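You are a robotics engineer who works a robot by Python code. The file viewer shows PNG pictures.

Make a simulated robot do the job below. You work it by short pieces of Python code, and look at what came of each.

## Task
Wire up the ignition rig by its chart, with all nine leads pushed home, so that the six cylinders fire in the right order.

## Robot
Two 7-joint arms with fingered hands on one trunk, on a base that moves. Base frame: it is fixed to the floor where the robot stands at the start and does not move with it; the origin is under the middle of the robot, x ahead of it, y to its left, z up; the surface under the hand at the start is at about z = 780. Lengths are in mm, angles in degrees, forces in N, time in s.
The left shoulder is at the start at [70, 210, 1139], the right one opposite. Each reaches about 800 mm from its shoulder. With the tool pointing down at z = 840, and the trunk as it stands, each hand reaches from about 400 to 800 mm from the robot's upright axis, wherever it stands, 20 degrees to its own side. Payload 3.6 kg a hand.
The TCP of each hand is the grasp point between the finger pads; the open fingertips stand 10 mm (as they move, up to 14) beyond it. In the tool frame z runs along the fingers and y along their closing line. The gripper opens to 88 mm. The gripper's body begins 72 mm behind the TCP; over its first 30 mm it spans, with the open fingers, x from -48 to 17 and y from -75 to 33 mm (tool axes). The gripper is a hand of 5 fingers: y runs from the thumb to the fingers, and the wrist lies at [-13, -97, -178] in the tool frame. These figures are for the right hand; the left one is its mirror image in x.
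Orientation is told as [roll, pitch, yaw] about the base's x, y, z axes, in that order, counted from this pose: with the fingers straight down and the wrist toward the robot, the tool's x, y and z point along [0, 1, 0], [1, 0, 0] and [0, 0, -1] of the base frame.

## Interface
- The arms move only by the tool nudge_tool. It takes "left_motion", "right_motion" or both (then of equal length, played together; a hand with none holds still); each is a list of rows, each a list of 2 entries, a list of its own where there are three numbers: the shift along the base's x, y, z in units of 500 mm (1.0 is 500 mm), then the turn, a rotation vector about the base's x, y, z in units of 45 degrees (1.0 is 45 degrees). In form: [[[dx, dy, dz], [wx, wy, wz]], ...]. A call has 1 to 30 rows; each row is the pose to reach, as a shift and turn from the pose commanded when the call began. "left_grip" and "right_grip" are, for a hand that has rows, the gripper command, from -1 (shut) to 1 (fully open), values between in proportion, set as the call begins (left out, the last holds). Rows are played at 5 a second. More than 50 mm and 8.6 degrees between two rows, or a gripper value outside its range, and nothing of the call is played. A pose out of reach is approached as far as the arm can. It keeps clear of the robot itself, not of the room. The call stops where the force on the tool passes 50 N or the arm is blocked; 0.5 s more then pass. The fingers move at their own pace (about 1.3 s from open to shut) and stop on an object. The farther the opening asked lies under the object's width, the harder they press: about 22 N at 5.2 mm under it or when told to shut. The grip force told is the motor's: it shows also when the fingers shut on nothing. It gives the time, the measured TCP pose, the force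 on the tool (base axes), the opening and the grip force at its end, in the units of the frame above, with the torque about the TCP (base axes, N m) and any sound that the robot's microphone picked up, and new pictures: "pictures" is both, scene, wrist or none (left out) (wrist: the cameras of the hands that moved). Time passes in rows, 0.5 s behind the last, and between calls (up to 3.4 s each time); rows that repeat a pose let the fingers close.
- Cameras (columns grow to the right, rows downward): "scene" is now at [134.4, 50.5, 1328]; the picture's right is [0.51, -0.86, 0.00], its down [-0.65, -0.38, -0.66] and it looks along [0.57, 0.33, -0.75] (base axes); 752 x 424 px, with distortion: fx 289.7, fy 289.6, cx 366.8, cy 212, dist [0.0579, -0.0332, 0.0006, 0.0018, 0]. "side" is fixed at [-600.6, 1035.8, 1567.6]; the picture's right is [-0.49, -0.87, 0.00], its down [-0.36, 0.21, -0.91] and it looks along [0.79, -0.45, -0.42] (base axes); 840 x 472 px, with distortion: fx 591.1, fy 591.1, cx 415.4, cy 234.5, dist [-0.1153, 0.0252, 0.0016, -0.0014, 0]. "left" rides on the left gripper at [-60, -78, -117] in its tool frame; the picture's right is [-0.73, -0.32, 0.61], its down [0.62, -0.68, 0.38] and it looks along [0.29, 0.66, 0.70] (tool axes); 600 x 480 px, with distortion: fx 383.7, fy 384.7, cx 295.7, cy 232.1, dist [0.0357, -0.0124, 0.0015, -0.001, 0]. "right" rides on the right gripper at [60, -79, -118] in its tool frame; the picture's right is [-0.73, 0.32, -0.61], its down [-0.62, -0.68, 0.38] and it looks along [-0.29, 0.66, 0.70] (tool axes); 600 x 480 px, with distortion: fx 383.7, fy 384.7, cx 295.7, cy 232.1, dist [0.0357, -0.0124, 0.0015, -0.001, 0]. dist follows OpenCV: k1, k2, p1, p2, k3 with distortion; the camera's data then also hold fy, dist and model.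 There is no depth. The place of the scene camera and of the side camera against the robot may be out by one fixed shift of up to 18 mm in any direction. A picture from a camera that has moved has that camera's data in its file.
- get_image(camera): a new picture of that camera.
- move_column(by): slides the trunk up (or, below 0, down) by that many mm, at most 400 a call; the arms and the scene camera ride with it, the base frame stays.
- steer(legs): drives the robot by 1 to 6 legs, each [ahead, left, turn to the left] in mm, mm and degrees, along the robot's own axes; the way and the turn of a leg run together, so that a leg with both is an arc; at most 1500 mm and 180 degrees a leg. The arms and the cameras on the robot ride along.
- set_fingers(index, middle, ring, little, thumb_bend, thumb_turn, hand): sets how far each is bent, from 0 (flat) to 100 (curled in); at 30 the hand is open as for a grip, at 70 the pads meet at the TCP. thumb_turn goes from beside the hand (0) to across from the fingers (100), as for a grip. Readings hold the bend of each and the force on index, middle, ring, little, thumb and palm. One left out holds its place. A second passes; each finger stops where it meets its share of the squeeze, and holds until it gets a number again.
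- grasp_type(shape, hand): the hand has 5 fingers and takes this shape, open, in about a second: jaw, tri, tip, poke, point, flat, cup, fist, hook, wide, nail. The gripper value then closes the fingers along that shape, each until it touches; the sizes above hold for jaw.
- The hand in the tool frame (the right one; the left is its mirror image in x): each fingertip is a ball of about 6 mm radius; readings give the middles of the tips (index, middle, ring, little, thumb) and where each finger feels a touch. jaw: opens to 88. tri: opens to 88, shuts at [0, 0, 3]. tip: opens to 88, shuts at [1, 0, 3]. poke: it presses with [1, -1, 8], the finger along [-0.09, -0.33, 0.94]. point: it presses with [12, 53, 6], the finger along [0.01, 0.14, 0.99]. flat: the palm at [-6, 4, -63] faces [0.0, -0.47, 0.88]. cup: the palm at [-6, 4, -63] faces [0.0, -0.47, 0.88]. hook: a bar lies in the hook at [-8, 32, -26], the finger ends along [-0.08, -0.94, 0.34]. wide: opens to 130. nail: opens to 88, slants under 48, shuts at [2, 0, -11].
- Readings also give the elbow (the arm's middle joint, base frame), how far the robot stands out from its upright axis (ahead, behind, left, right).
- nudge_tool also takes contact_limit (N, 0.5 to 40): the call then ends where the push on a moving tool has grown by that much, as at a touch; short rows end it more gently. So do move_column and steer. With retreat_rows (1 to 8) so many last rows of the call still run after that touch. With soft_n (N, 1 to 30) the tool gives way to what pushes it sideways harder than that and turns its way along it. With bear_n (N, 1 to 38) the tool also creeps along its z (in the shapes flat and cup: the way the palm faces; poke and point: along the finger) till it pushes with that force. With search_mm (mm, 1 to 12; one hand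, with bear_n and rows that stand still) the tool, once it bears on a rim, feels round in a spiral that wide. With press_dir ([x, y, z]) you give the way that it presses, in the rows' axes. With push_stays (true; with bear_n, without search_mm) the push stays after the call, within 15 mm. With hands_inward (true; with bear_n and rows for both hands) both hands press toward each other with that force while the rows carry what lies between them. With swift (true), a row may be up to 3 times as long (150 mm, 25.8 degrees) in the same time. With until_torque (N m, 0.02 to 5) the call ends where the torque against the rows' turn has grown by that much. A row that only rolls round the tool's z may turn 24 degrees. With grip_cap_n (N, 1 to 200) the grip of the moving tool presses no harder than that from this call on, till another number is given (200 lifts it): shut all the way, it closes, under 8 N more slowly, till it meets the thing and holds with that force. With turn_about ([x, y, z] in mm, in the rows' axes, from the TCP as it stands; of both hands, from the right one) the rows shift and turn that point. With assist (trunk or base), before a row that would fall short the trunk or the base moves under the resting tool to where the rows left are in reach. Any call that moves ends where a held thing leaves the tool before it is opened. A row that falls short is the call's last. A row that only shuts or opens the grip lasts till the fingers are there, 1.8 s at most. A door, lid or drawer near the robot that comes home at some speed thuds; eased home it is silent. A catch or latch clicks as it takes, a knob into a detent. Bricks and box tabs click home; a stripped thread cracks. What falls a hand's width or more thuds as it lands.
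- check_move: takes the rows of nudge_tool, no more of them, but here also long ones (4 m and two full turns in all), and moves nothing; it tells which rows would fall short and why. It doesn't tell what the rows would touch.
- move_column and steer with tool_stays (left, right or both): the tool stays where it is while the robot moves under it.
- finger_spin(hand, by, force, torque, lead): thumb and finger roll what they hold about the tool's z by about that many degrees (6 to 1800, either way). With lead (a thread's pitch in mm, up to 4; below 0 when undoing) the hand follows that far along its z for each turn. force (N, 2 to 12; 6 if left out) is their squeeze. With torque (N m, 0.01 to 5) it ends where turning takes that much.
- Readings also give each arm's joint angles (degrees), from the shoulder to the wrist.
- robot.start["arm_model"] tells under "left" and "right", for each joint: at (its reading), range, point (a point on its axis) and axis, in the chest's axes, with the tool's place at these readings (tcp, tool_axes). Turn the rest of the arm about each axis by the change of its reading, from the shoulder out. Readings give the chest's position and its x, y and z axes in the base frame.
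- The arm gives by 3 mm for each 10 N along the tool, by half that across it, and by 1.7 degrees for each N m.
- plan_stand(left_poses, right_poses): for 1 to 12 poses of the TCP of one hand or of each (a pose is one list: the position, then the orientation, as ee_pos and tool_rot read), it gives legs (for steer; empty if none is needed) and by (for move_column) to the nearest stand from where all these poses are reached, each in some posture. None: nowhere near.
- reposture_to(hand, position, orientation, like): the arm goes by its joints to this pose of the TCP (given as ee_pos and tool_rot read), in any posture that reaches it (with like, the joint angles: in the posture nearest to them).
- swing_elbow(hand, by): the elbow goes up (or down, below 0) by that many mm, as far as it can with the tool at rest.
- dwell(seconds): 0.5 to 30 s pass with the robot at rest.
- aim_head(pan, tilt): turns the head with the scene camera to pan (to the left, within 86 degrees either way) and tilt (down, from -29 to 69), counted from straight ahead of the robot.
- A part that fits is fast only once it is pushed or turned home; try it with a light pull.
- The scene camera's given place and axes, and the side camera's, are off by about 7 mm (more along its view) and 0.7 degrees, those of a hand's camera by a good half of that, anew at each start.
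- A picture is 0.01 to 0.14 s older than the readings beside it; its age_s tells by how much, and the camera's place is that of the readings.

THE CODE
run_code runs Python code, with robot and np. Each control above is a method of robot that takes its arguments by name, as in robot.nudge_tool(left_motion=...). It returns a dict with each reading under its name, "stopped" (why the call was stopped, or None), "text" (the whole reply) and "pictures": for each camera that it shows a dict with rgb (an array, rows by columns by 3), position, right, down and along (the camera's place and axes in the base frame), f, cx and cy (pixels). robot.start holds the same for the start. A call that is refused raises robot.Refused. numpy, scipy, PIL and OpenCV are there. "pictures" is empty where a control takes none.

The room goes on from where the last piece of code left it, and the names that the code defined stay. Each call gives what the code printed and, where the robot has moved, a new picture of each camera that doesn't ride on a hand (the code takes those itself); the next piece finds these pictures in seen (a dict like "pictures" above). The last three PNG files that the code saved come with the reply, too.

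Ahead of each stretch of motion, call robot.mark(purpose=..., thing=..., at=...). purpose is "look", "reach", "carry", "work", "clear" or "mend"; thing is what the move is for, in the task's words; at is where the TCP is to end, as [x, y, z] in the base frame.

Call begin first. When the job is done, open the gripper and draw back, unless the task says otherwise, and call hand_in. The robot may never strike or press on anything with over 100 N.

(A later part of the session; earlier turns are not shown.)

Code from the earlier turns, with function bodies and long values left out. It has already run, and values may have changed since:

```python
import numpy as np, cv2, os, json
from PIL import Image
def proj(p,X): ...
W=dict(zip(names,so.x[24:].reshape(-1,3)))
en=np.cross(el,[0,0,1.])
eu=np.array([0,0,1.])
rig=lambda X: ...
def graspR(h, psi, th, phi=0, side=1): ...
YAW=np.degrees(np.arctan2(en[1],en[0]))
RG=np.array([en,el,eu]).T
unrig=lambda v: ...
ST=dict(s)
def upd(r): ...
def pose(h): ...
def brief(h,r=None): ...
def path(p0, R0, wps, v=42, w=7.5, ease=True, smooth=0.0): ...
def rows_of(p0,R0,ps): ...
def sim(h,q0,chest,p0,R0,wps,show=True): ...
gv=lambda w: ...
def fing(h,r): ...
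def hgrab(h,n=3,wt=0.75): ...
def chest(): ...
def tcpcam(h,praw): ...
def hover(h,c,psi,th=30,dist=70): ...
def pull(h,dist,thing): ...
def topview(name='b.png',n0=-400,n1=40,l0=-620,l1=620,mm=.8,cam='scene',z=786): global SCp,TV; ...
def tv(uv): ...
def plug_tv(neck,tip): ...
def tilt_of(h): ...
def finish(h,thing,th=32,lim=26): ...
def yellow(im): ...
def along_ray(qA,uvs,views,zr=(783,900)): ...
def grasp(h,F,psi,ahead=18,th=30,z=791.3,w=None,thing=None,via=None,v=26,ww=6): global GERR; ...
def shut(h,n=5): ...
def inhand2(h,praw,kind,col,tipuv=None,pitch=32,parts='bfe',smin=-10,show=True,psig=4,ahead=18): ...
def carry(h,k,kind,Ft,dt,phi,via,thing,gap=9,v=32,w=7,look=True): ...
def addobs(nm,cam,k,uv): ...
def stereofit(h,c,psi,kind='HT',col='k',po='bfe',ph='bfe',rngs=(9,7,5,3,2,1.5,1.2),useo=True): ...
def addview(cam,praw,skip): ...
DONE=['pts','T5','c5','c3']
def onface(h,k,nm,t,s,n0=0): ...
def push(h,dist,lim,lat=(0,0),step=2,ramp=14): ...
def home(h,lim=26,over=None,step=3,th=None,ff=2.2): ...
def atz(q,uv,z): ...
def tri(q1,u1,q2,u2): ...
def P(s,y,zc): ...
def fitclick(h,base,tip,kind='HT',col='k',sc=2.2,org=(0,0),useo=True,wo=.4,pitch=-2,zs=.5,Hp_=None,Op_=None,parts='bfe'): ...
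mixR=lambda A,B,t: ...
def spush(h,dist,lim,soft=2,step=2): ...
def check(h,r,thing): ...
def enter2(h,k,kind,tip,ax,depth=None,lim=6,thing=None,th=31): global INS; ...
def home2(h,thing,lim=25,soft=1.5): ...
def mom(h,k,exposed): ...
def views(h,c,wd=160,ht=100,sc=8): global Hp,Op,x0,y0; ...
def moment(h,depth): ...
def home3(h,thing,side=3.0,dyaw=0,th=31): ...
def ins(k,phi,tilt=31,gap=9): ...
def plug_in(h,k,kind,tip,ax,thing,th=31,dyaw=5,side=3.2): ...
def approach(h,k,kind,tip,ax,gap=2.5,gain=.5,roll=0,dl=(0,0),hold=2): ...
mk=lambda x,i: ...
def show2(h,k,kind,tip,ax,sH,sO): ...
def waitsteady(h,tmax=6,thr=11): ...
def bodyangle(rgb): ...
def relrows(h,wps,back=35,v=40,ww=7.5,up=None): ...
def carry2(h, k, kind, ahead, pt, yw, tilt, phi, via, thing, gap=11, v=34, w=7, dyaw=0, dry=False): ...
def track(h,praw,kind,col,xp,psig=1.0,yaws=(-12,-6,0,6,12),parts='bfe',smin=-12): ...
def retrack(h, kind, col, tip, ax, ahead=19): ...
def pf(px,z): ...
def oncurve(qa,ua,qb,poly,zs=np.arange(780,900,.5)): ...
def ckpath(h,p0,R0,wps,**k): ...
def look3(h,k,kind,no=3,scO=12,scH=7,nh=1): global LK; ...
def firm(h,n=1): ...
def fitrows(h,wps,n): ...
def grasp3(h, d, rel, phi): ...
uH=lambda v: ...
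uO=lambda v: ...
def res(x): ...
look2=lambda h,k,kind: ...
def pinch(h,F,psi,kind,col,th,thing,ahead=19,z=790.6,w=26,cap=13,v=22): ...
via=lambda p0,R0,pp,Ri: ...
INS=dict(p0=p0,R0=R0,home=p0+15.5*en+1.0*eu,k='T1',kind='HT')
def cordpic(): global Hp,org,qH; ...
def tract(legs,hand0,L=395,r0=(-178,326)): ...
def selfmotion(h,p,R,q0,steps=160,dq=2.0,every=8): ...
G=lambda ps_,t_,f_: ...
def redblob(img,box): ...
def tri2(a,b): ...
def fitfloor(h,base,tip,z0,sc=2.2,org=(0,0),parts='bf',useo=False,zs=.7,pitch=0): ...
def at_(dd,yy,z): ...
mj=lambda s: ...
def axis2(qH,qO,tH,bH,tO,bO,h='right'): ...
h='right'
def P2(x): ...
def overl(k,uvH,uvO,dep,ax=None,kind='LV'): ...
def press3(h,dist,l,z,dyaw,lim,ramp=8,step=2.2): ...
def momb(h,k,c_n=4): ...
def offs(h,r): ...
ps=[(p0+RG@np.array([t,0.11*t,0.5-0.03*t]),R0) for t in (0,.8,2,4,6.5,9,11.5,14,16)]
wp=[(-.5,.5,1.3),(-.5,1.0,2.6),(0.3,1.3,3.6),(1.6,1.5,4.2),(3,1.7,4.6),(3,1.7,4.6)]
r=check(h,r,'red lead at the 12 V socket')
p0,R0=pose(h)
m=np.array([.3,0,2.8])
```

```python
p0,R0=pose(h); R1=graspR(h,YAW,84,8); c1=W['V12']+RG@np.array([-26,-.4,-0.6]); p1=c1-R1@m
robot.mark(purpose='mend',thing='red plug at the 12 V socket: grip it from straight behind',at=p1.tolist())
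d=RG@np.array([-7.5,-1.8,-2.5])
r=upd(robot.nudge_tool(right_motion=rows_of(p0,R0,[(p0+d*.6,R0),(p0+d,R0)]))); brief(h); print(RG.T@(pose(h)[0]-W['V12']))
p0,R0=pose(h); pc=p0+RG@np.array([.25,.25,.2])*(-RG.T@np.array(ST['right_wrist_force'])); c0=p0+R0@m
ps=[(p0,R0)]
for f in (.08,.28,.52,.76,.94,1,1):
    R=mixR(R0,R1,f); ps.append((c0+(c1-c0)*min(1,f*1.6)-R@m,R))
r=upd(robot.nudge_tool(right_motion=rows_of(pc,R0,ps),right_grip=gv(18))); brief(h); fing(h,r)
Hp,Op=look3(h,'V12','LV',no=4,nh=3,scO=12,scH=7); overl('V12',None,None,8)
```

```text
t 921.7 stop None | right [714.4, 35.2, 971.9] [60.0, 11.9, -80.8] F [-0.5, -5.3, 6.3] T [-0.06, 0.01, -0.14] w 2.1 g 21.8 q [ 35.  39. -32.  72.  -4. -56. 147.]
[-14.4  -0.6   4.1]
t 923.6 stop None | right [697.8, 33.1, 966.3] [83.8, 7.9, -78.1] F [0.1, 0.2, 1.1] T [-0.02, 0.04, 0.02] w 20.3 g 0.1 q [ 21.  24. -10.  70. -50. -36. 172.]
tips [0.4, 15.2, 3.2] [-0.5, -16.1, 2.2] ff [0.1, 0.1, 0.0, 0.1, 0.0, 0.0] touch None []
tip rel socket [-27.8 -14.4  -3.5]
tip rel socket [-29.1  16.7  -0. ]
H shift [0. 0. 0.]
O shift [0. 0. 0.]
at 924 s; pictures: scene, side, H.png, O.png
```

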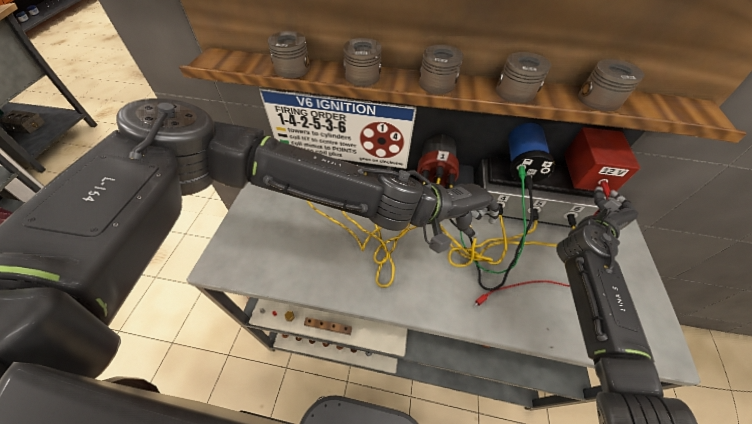

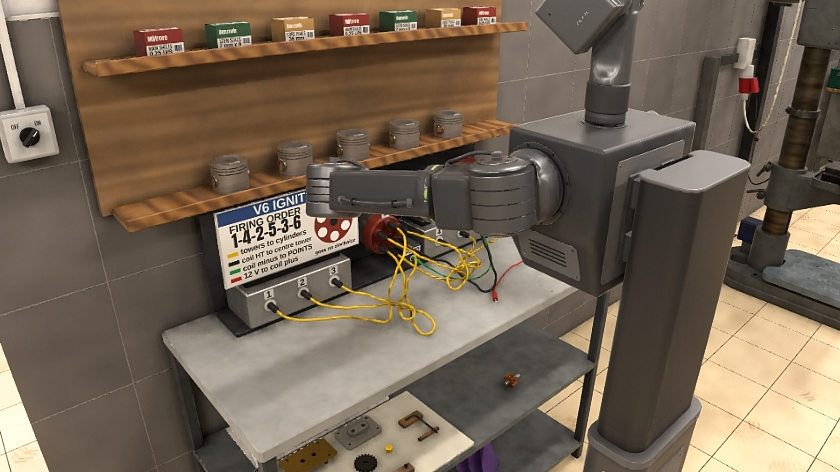

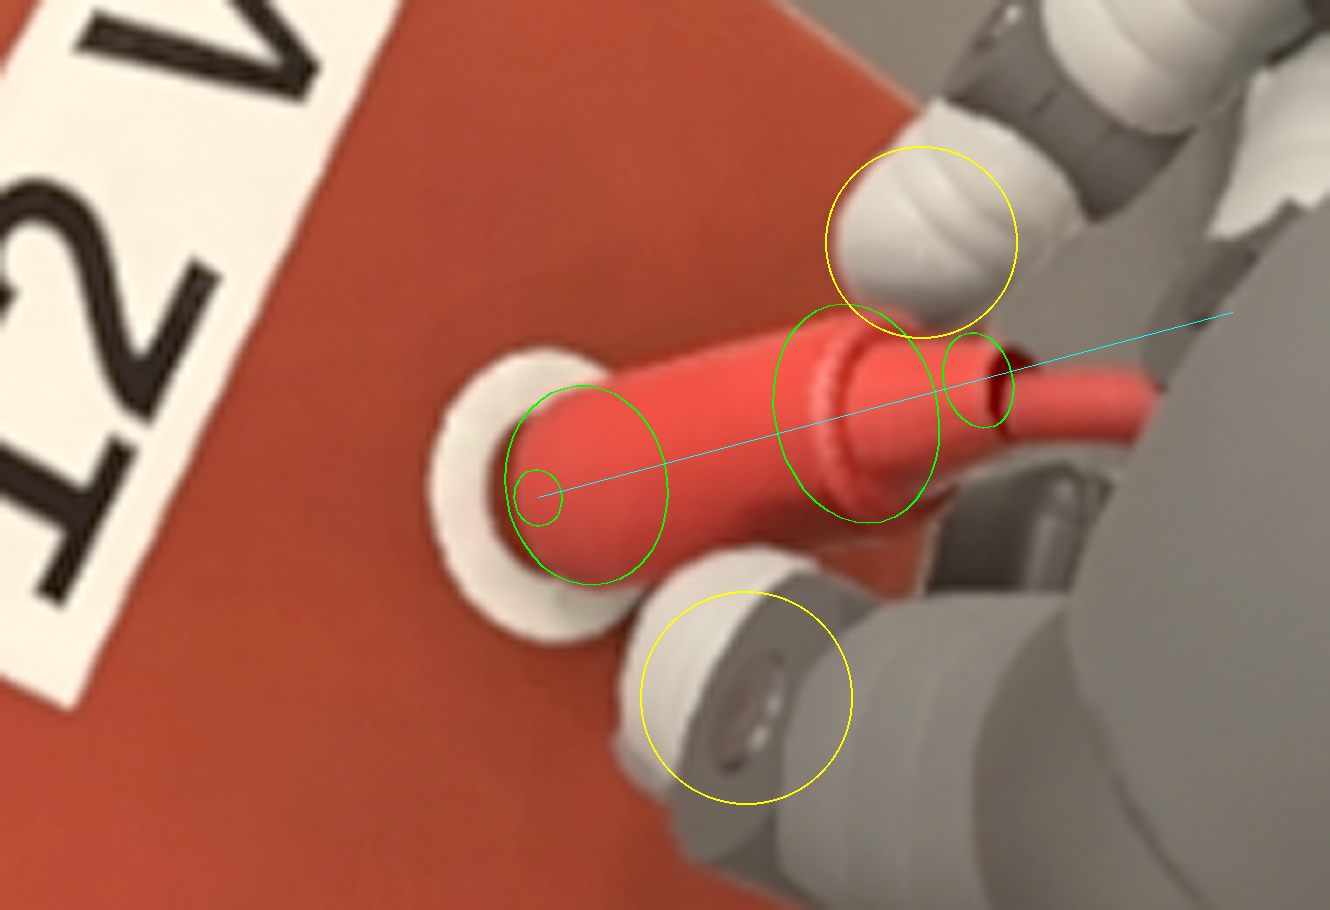

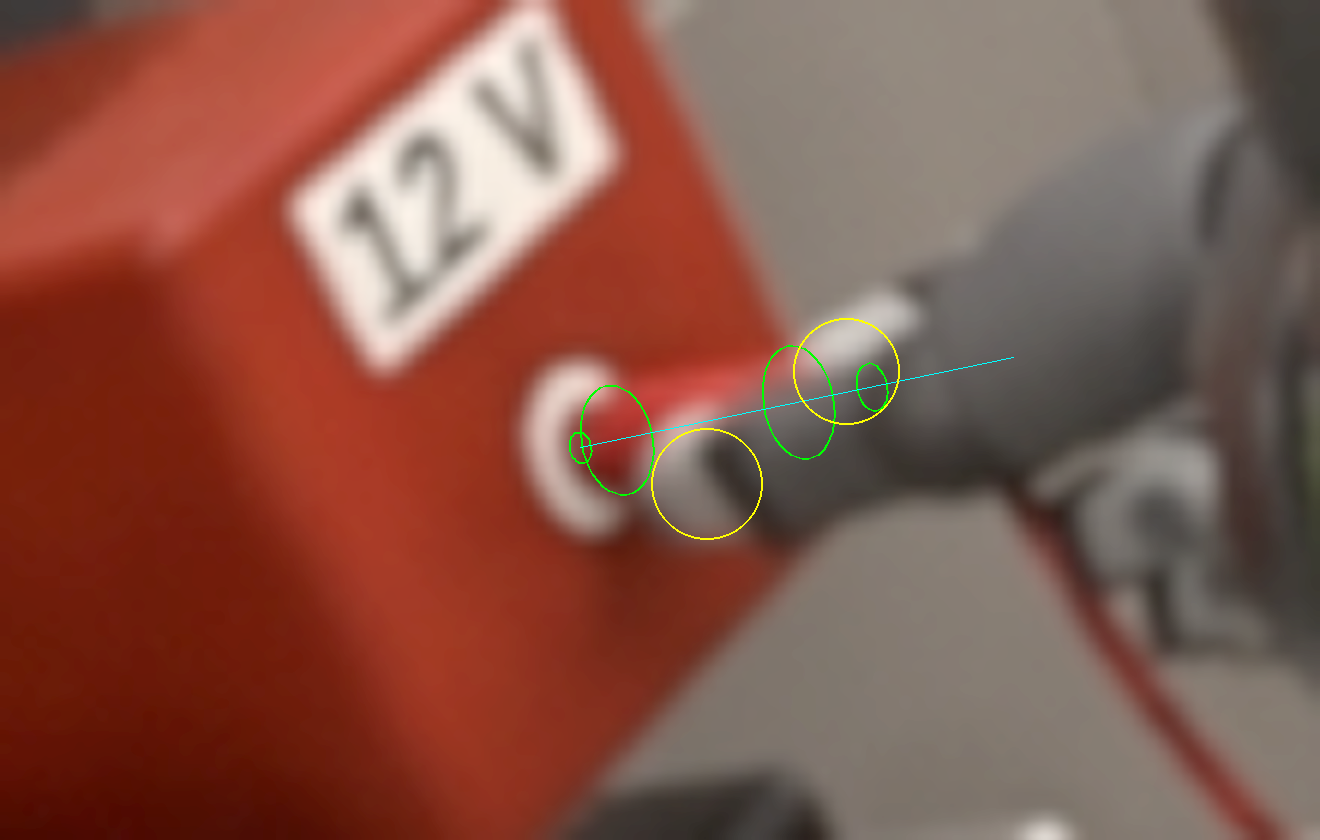

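```python
p0,R0=pose(h); d=RG@np.array([3.0,-1.0,0.0])
robot.mark(purpose='reach',thing='red plug at the 12 V socket',at=(p0+d).tolist())
r=upd(robot.nudge_tool(right_motion=rows_of(p0,R0,[(p0+d,R0)]*2)))
p0,R0=pose(h); print(RG.T@(p0-W['V12']))
r=upd(robot.nudge_tool(right_motion=rows_of(p0,R0,[(p0,R0)]*5),right_grip=-1,grip_cap_n=12)); brief(h); fing(h,r); offs(h,r); momb(h,'V12'); print(RG.T@ST['right_mean force'])
Hp,Op=look3(h,'V12','LV',no=4,nh=3,scO=12,scH=7); overl('V12',None,None,8)
```

```text
[-27.3  -0.3  -2. ]
t 926.1 stop None | right [702.0, 32.4, 965.8] [83.9, 7.9, -78.2] F [-1.5, -0.7, 0.0] T [0.02, 0.03, 0.0] w 7.4 g 12.2 q [ 21.  23.  -8.  69. -51. -35. 172.]
tips [2.1, 8.0, 4.2] [0.0, -10.4, 1.9] ff [10.8, 0.0, 0.0, 0.0, 10.8, 0.1] touch [[2.1, 5.4, 3.5], None, None, None, [0.3, -7.2, 2.2]] []
touch residual (rig) [-0.2 -0.3  0.1] tips apart 18.7 mid [-24.    0.2  -1.1]
F [-1.6 -0.4  0. ] M bore [0.025, 0.029, 0.011] lever 31 dF [ 0.   0.3 -0.9] TCP rel [-27.1  -0.9  -2. ]
[-1.9 -0.3  0.6]
tip rel socket [-22.7  -9.   -1.5]
tip rel socket [-25.3   9.5  -0.8]
H shift [0. 0. 0.]
O shift [0. 0. 0.]
at 926 s; pictures: scene, side, H.png, O.png
```

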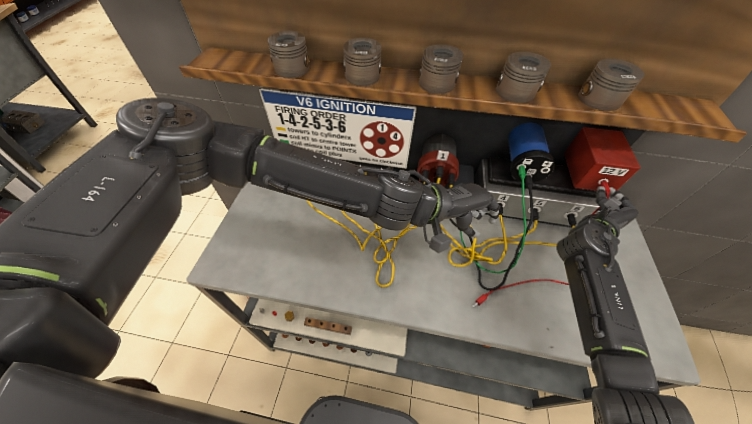

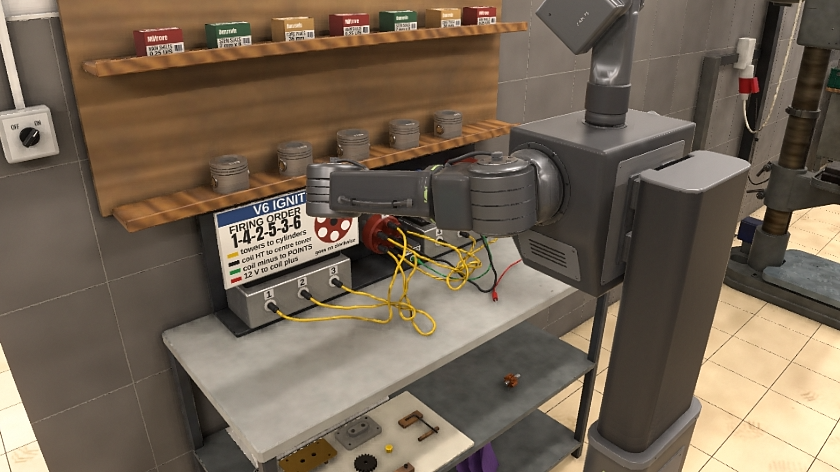

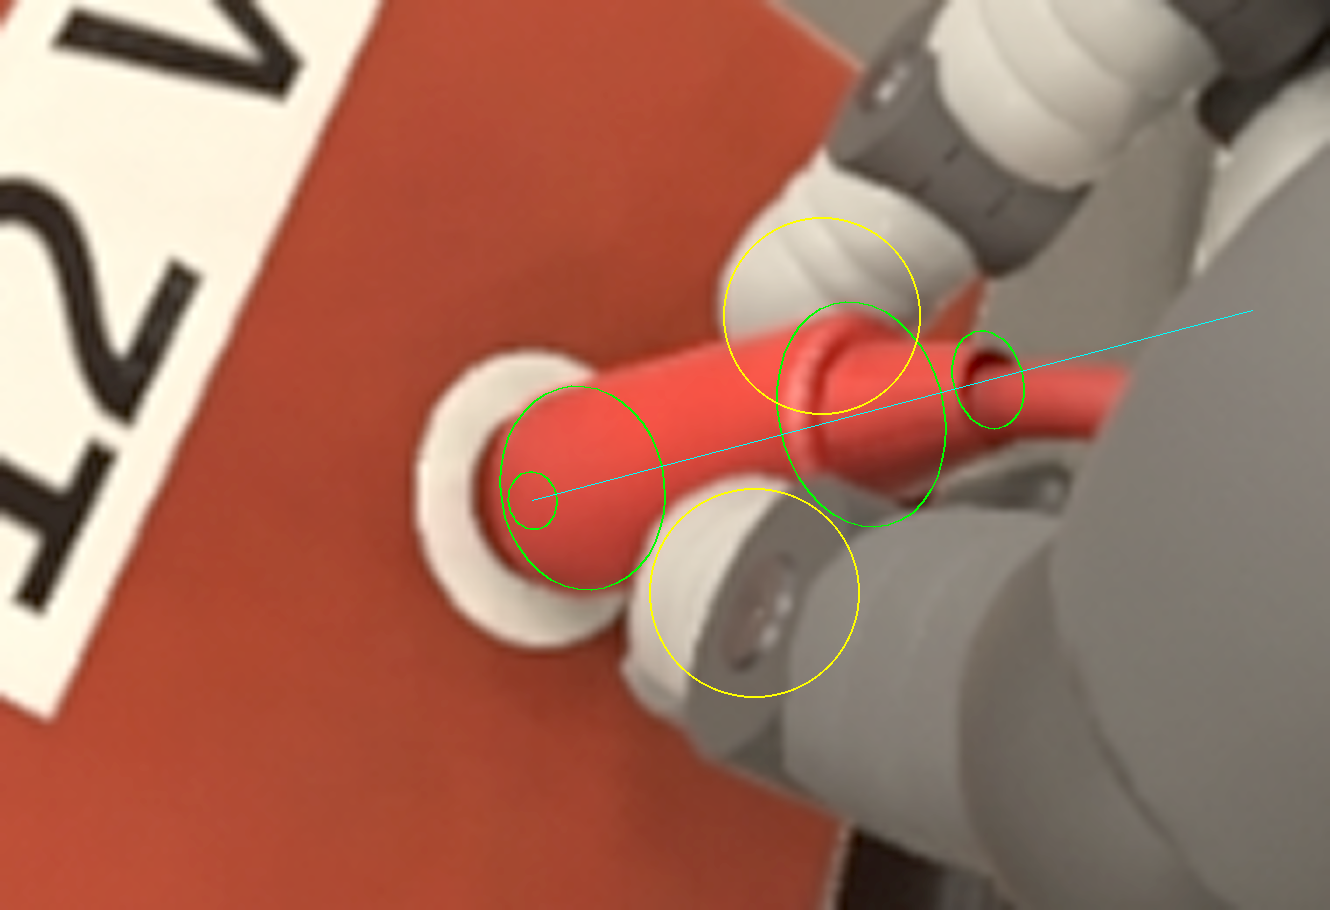

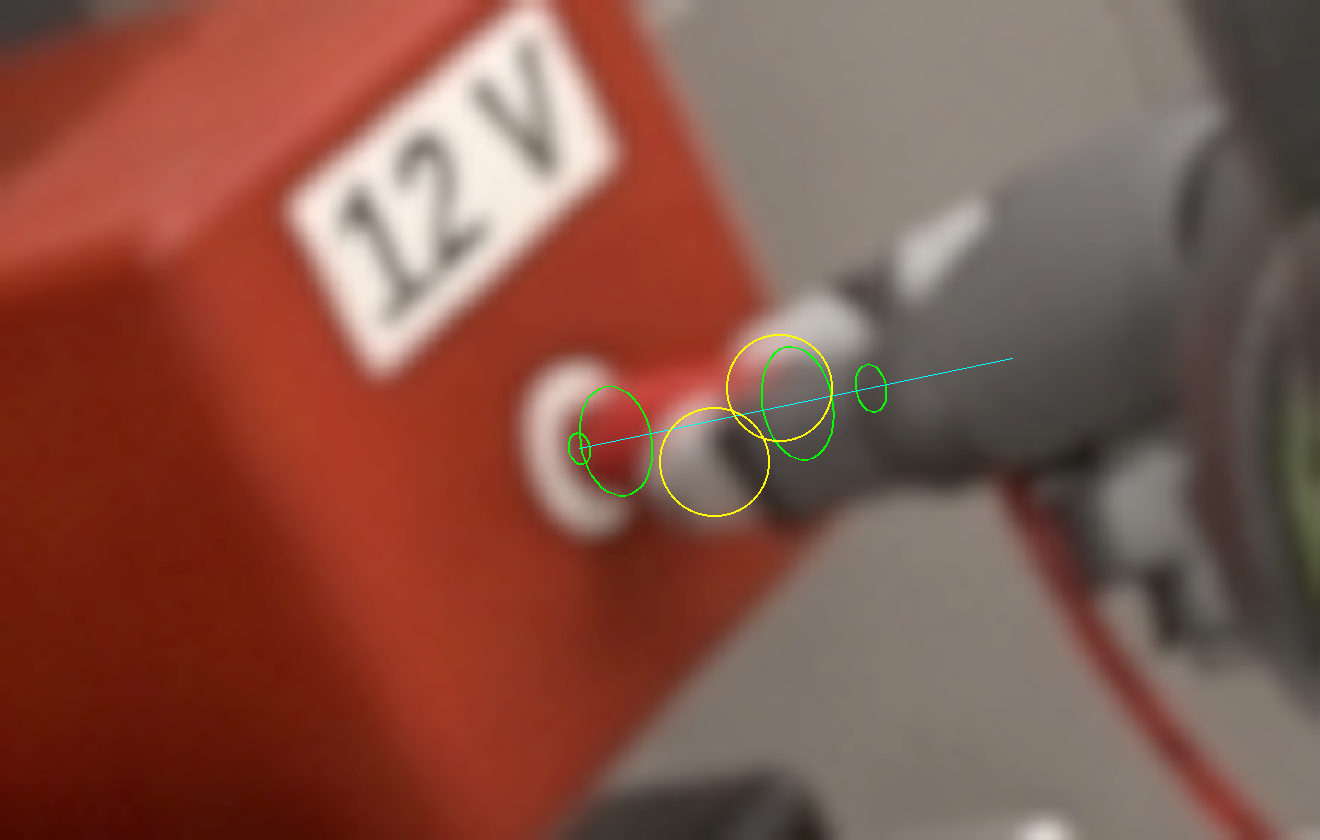

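```python
p0,R0=pose(h); INS['home']=p0+5.5*en+1.2*eu
robot.mark(purpose='work',thing='red lead home in the 12 V socket',at=INS['home'].tolist())
ps=[(p0+RG@np.array([t,0.04*max(t,0),1.1+0.06*max(t,0)]),R0) for t in (-.5,0,2,5,8.5,12,15.5,18)]
r=upd(robot.nudge_tool(right_motion=rows_of(p0,R0,ps),right_grip=-1,grip_cap_n=200,contact_limit=30)); brief(h); fing(h,r); print('HEARD',r.get('heard')); offs(h,r); momb(h,'V12')
r=check(h,r,'red lead at the 12 V socket')
Hp,Op=look3(h,'V12','LV',no=4,nh=3,scO=12,scH=7); overl('V12',None,None,8)
```

```text
t 928.3 stop None | right [711.2, 33.4, 968.4] [83.8, 7.9, -78.5] F [-22.7, -4.3, 1.6] T [0.01, 0.02, 0.02] w 6.0 g 22.0 q [ 24.  13.   7.  64. -58. -26. 162.]
tips [0.8, 7.0, 3.2] [-4.4, -9.7, 2.3] ff [24.3, 0.0, 0.0, 0.1, 24.4, 0.1] touch [[-0.4, 5.2, 3.3], None, None, None, [-2.6, -7.5, 2.2]] [('heard', 'snap')]
HEARD snap
touch residual (rig) [ 0.  -0.2  0.3] tips apart 17.5 mid [-15.4  -0.1  -1.3]
F [-23.1   0.3   1.6] M bore [0.011, 0.039, -0.027] lever 22 dF [ 0.  -1.3 -1.8] TCP rel [-17.9  -1.7   0.6]
t 929.6 stop None | right [708.4, 33.4, 968.6] [83.9, 7.9, -78.4] F [5.4, -2.3, 0.9] T [-0.03, 0.02, -0.04] w 6.0 g 22.0 q [ 22.  13.   7.  68. -56. -27. 160.]
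tips [0.8, 7.0, 3.2] [-3.2, -9.7, 3.0] ff [22.6, 0.1, 0.1, 0.0, 19.5, 0.0] touch [[-0.1, 4.8, 3.4], None, None, None, [-1.7, -6.8, 1.8]] []
moved [-2.7  0.6  0.2] F rig [ 4.8 -3.3  0.9]
tip rel socket [-17.4  -8.2   0.3]
tip rel socket [-18.    8.9  -1.3]
H shift [0. 0. 0.]
O shift [0. 0. 0.]
at 930 s; pictures: scene, side, a.png, H.png, O.png
```

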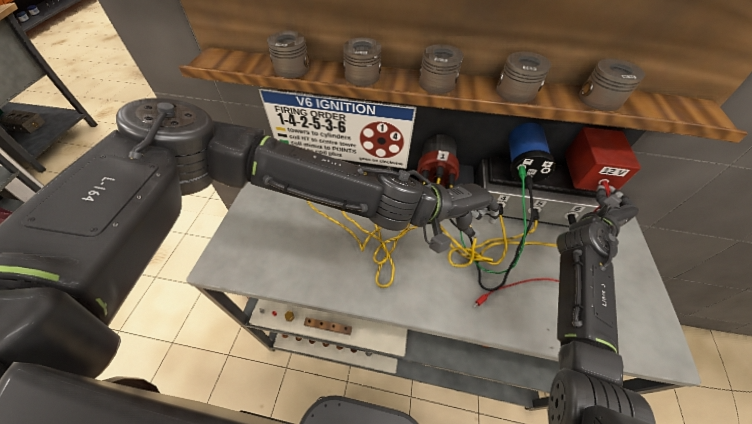

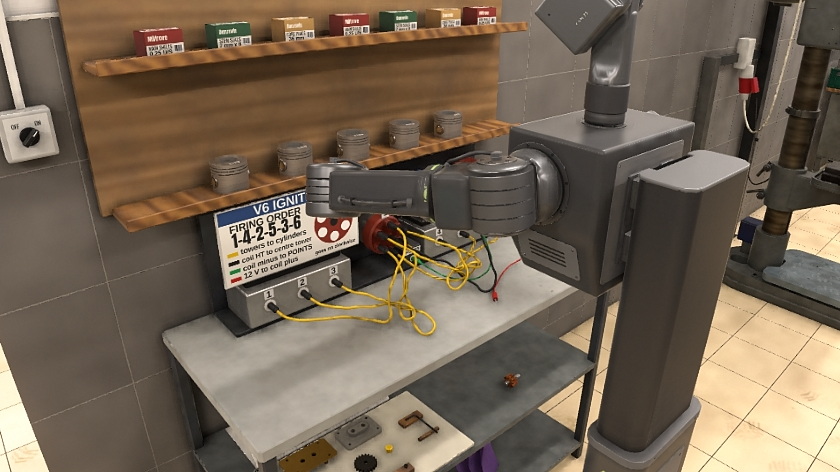

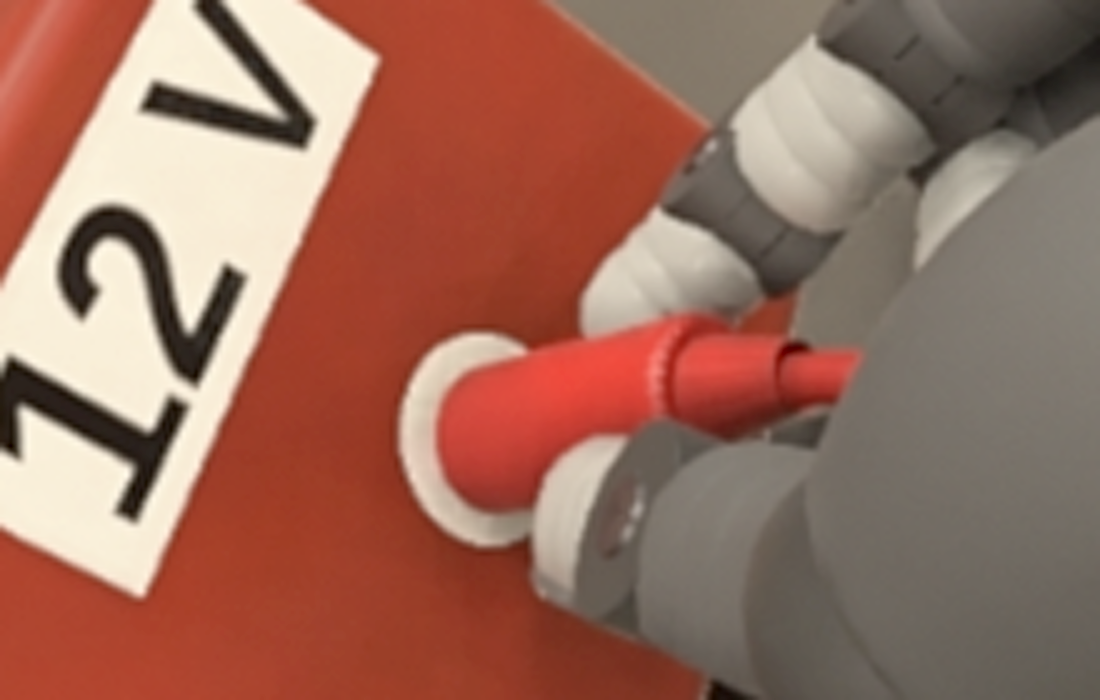

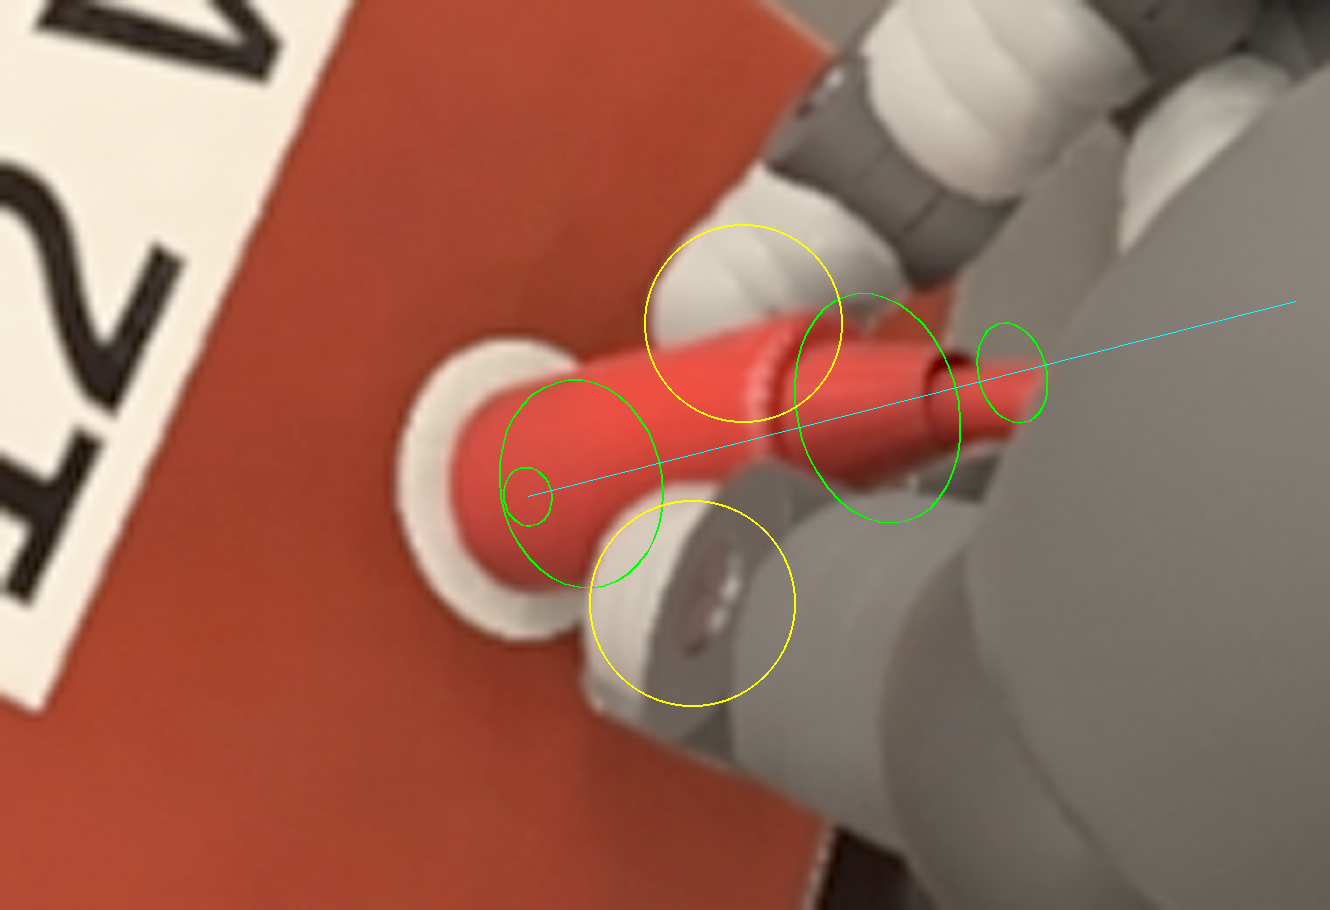

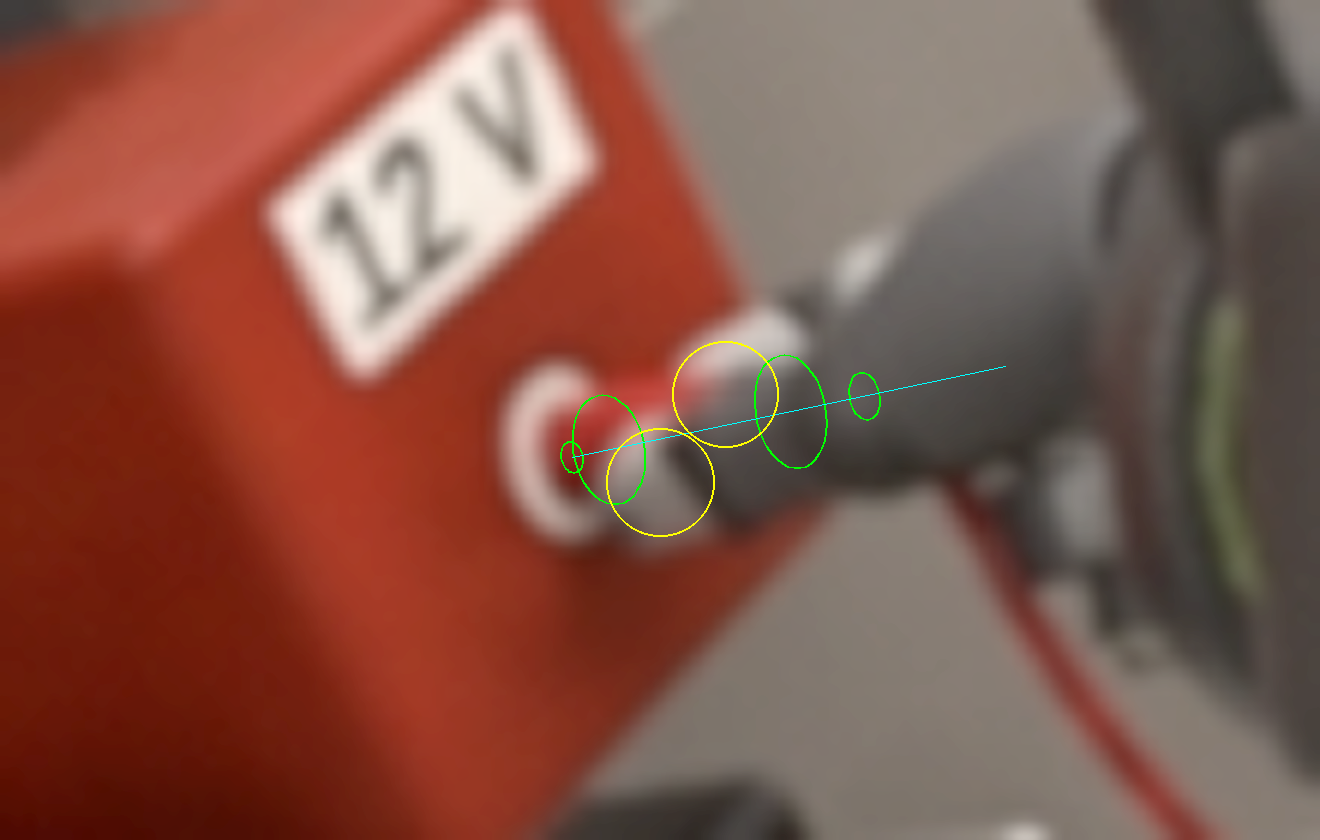

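```python
DONE.append('V12')
topview('b.png',-380,20,-450,50,0.5)
```

```text
at 930 s; pictures: b.png
```

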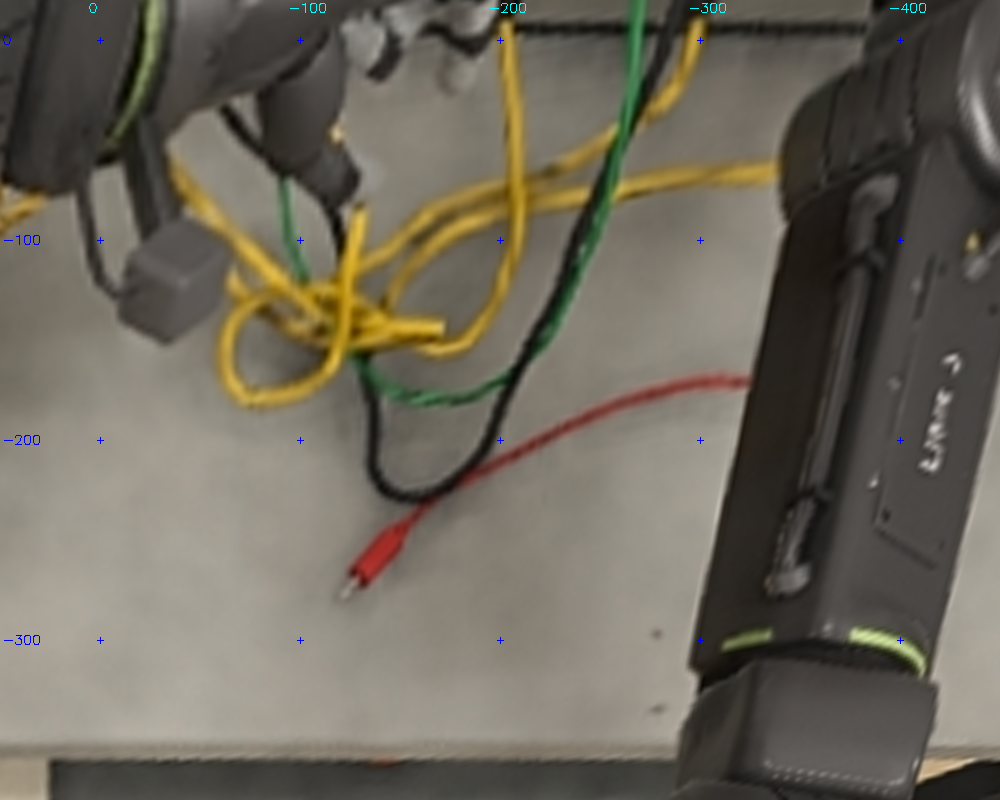

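```python
c,psi=plug_tv((410,518),(343,597))
Op=hgrab('left',1); q=tcpcam('left',Op); print('left cam',rig(q['position']),'along',RG.T@q['along'])
im=Op['rgb'].astype(np.uint8).copy()
for k in ('plus','minus','HT','V12'):
    u=proj(q,W[k])[0]; print(k,u); cv2.circle(im,(int(u[0]),int(u[1])),4,(0,255,0),1)
Image.fromarray(im).resize((1200,960)).save('a.png')
pl,Rl=pose('left'); print(rig(pl), rig(pl+Rl@np.array([13,-97,-178.])), rig(np.array(ST['left_elbow'])))
```

```text
plug rig [-255.8 -140.8  788. ] psi rig 140 len 52
left cam [-336.1   16.  1121.7] along [ 0.7 -0.6 -0.4]
plus [243.7 223.9]
minus [213.7 252.3]
HT [241.7 257.5]
V12 [305.2 176.6]
[-228.2  -67.3 1032.5] [-286.9   95.7 1138.4] [-332.9  371.5 1223.7]
at 930 s; pictures: a.png
```

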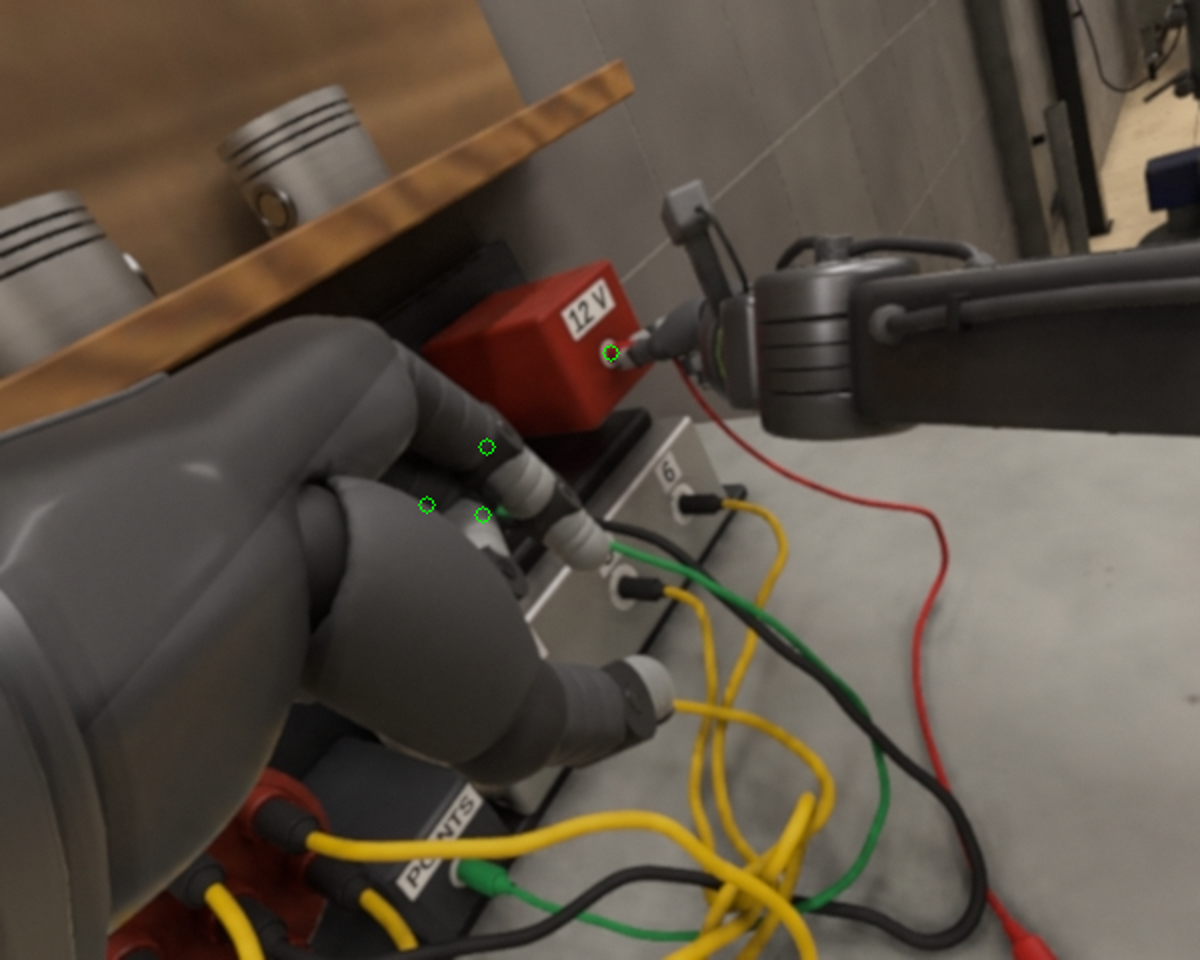

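```python
pl,Rl=pose('left'); camL=unrig([-225,36,1088]); plN=pl+(camL-q['position'])
print('left TCP',rig(plN)); 
for pt in ([48,33,-72],[-17,33,-72],[48,45,-40],[-17,45,-40],[48,-75,-102],[0,20,8],[0,-20,8],[13,-97,-178]): print(pt,rig(plN+Rl@np.array(pt,float)))
qq=dict(q); qq['position']=camL; print(proj(qq,W['plus']),proj(qq,W['plus']-30*en))
h='right'; p0,R0=pose(h); ph,Rh=hover(h,c,psi,32,72)
wps=[(p0-45*en+10*eu,R0),(unrig([-170,-330,1010]),G(35,52,8)),(unrig([-250,-225,935]),G(100,32,0)),(ph,Rh)]
ps=[(p0,R0)]*2+path(p0,R0,wps,v=36,w=7.5,smooth=.7); print(len(ps)); rowsR=rows_of(p0,R0,ps)
rowsL=fitrows('left',[(plN,Rl)],14); rowsL+= [rowsL[-1]]*(len(ps)-14)
print(robot.check_move(right_motion=rowsR[:30],left_motion=rowsL[:30])['text'][:600])
sim(h,ST[h+'_joint angles'],chest(),p0,R0,wps)
```

```text
left TCP [-117.1  -47.4  998.8]
[48, 33, -72] [ -61.8   -3.9 1059.1]
[-17, 33, -72] [-111.8  -40.2 1079.3]
[48, 45, -40] [ -53.   -28.4 1037. ]
[-17, 45, -40] [-102.9  -64.7 1057.2]
[48, -75, -102] [-131.9   81.2 1038.6]
[0, 20, 8] [-104.   -64.4 1000.5]
[0, -20, 8] [-129.5  -38.7  983.5]
[13, -97, -178] [-175.8  115.7 1104.7]
[[315.7 173.4]] [[341.8 167.9]]
26
every row is in reach
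left fingertips at the last pose, as now bent (base frame): [[564.0, 310.0, 1005.0], [546.0, 348.0, 1030.0], [552.0, 362.0, 1030.0], [557.0, 372.0, 1031.0], [536.0, 329.0, 990.0]]
right fingertips at the last pose, as now bent (base frame): [[466.0, 192.0, 846.0], [492.0, 167.0, 886.0], [504.0, 158.0, 884.0], [513.0, 153.0, 882.0], [461.0, 175.0, 845.0]]
[ -65.6 -361.   978.6] err 0.0 worst 0.0 margin 19 [ 19.  -4.  31.  82. -33. -17. 112.] elbow [ 193. -203. -282.]
[-170. -330. 1010.] err 0.0 worst 0.0 margin 29 [ -7.  44.  14. 111.  37. -52.  83.] elbow [  70. -430. -218.]
[-250. -225.  935.] err 0.0 worst 0.0 margin 38 [ -5.  64. -11. 104.  92. -43.   2.] elbow [  85. -486. -141.]
[-226.7 -165.4  849.1] err 0.0 worst 0.0 margin 16 [ 35.  47. -52.  67. 111. -65. -47.] elbow [ 214. -421. -174.]
at 930 s; pictures: scene, side
```

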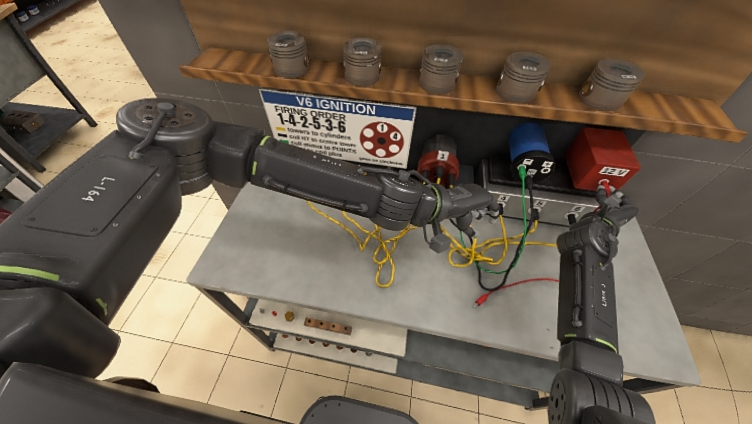

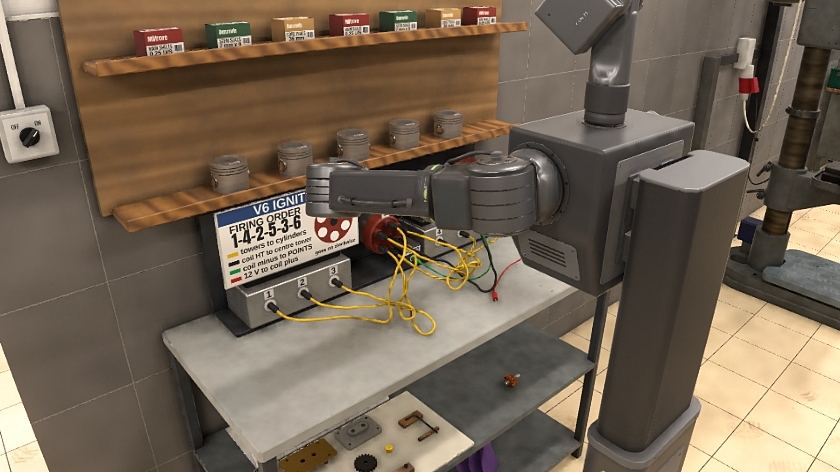

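```python
p0,R0=pose(h); ph,Rh=hover(h,c,psi,29,72)
wps=[(p0-45*en+12*eu,R0),(unrig([-170,-330,1015]),G(35,50,8)),(unrig([-260,-225,940]),G(100,30,0)),(ph,Rh)]
ps=[(p0,R0)]*2+path(p0,R0,wps,v=36,w=7.5,smooth=.7); rowsR=rows_of(p0,R0,ps); rowsR.append(rowsR[-1])
rowsL=fitrows('left',[(plN,Rl)],14); rowsL+= [rowsL[-1]]*(len(rowsR)-14)
t=robot.check_move(right_motion=rowsR,left_motion=rowsL)['text']; print(len(rowsR),t[:40])
if t.startswith('every'):
    robot.mark(purpose='reach',thing='other plug of the red lead',at=ph.tolist())
    r=upd(robot.nudge_tool(right_motion=rowsR,left_motion=rowsL,right_grip=gv(24))); brief(h); brief('left')
    views(h,c)
```

```text
28 every row is in reach
left fingertips at
t 936.9 stop None | right [463.0, 185.6, 851.7] [29.1, 0.3, 61.6] F [-0.1, 0.0, 0.9] T [-0.01, -0.02, -0.02] w 26.9 g 0.1 q [ 29.  46. -42.  72. 102. -66. -44.]
t 936.9 stop None | left [549.3, 320.5, 999.2] [-20.1, -25.2, -33.6] F [-0.2, -0.4, -0.1] T [0.01, 0.02, 0.02] w 26.0 g 0.1 q [  83.   14. -112.   76.   20.   -2.   89.]
at 937 s; pictures: scene, side, a.png, b.png
```

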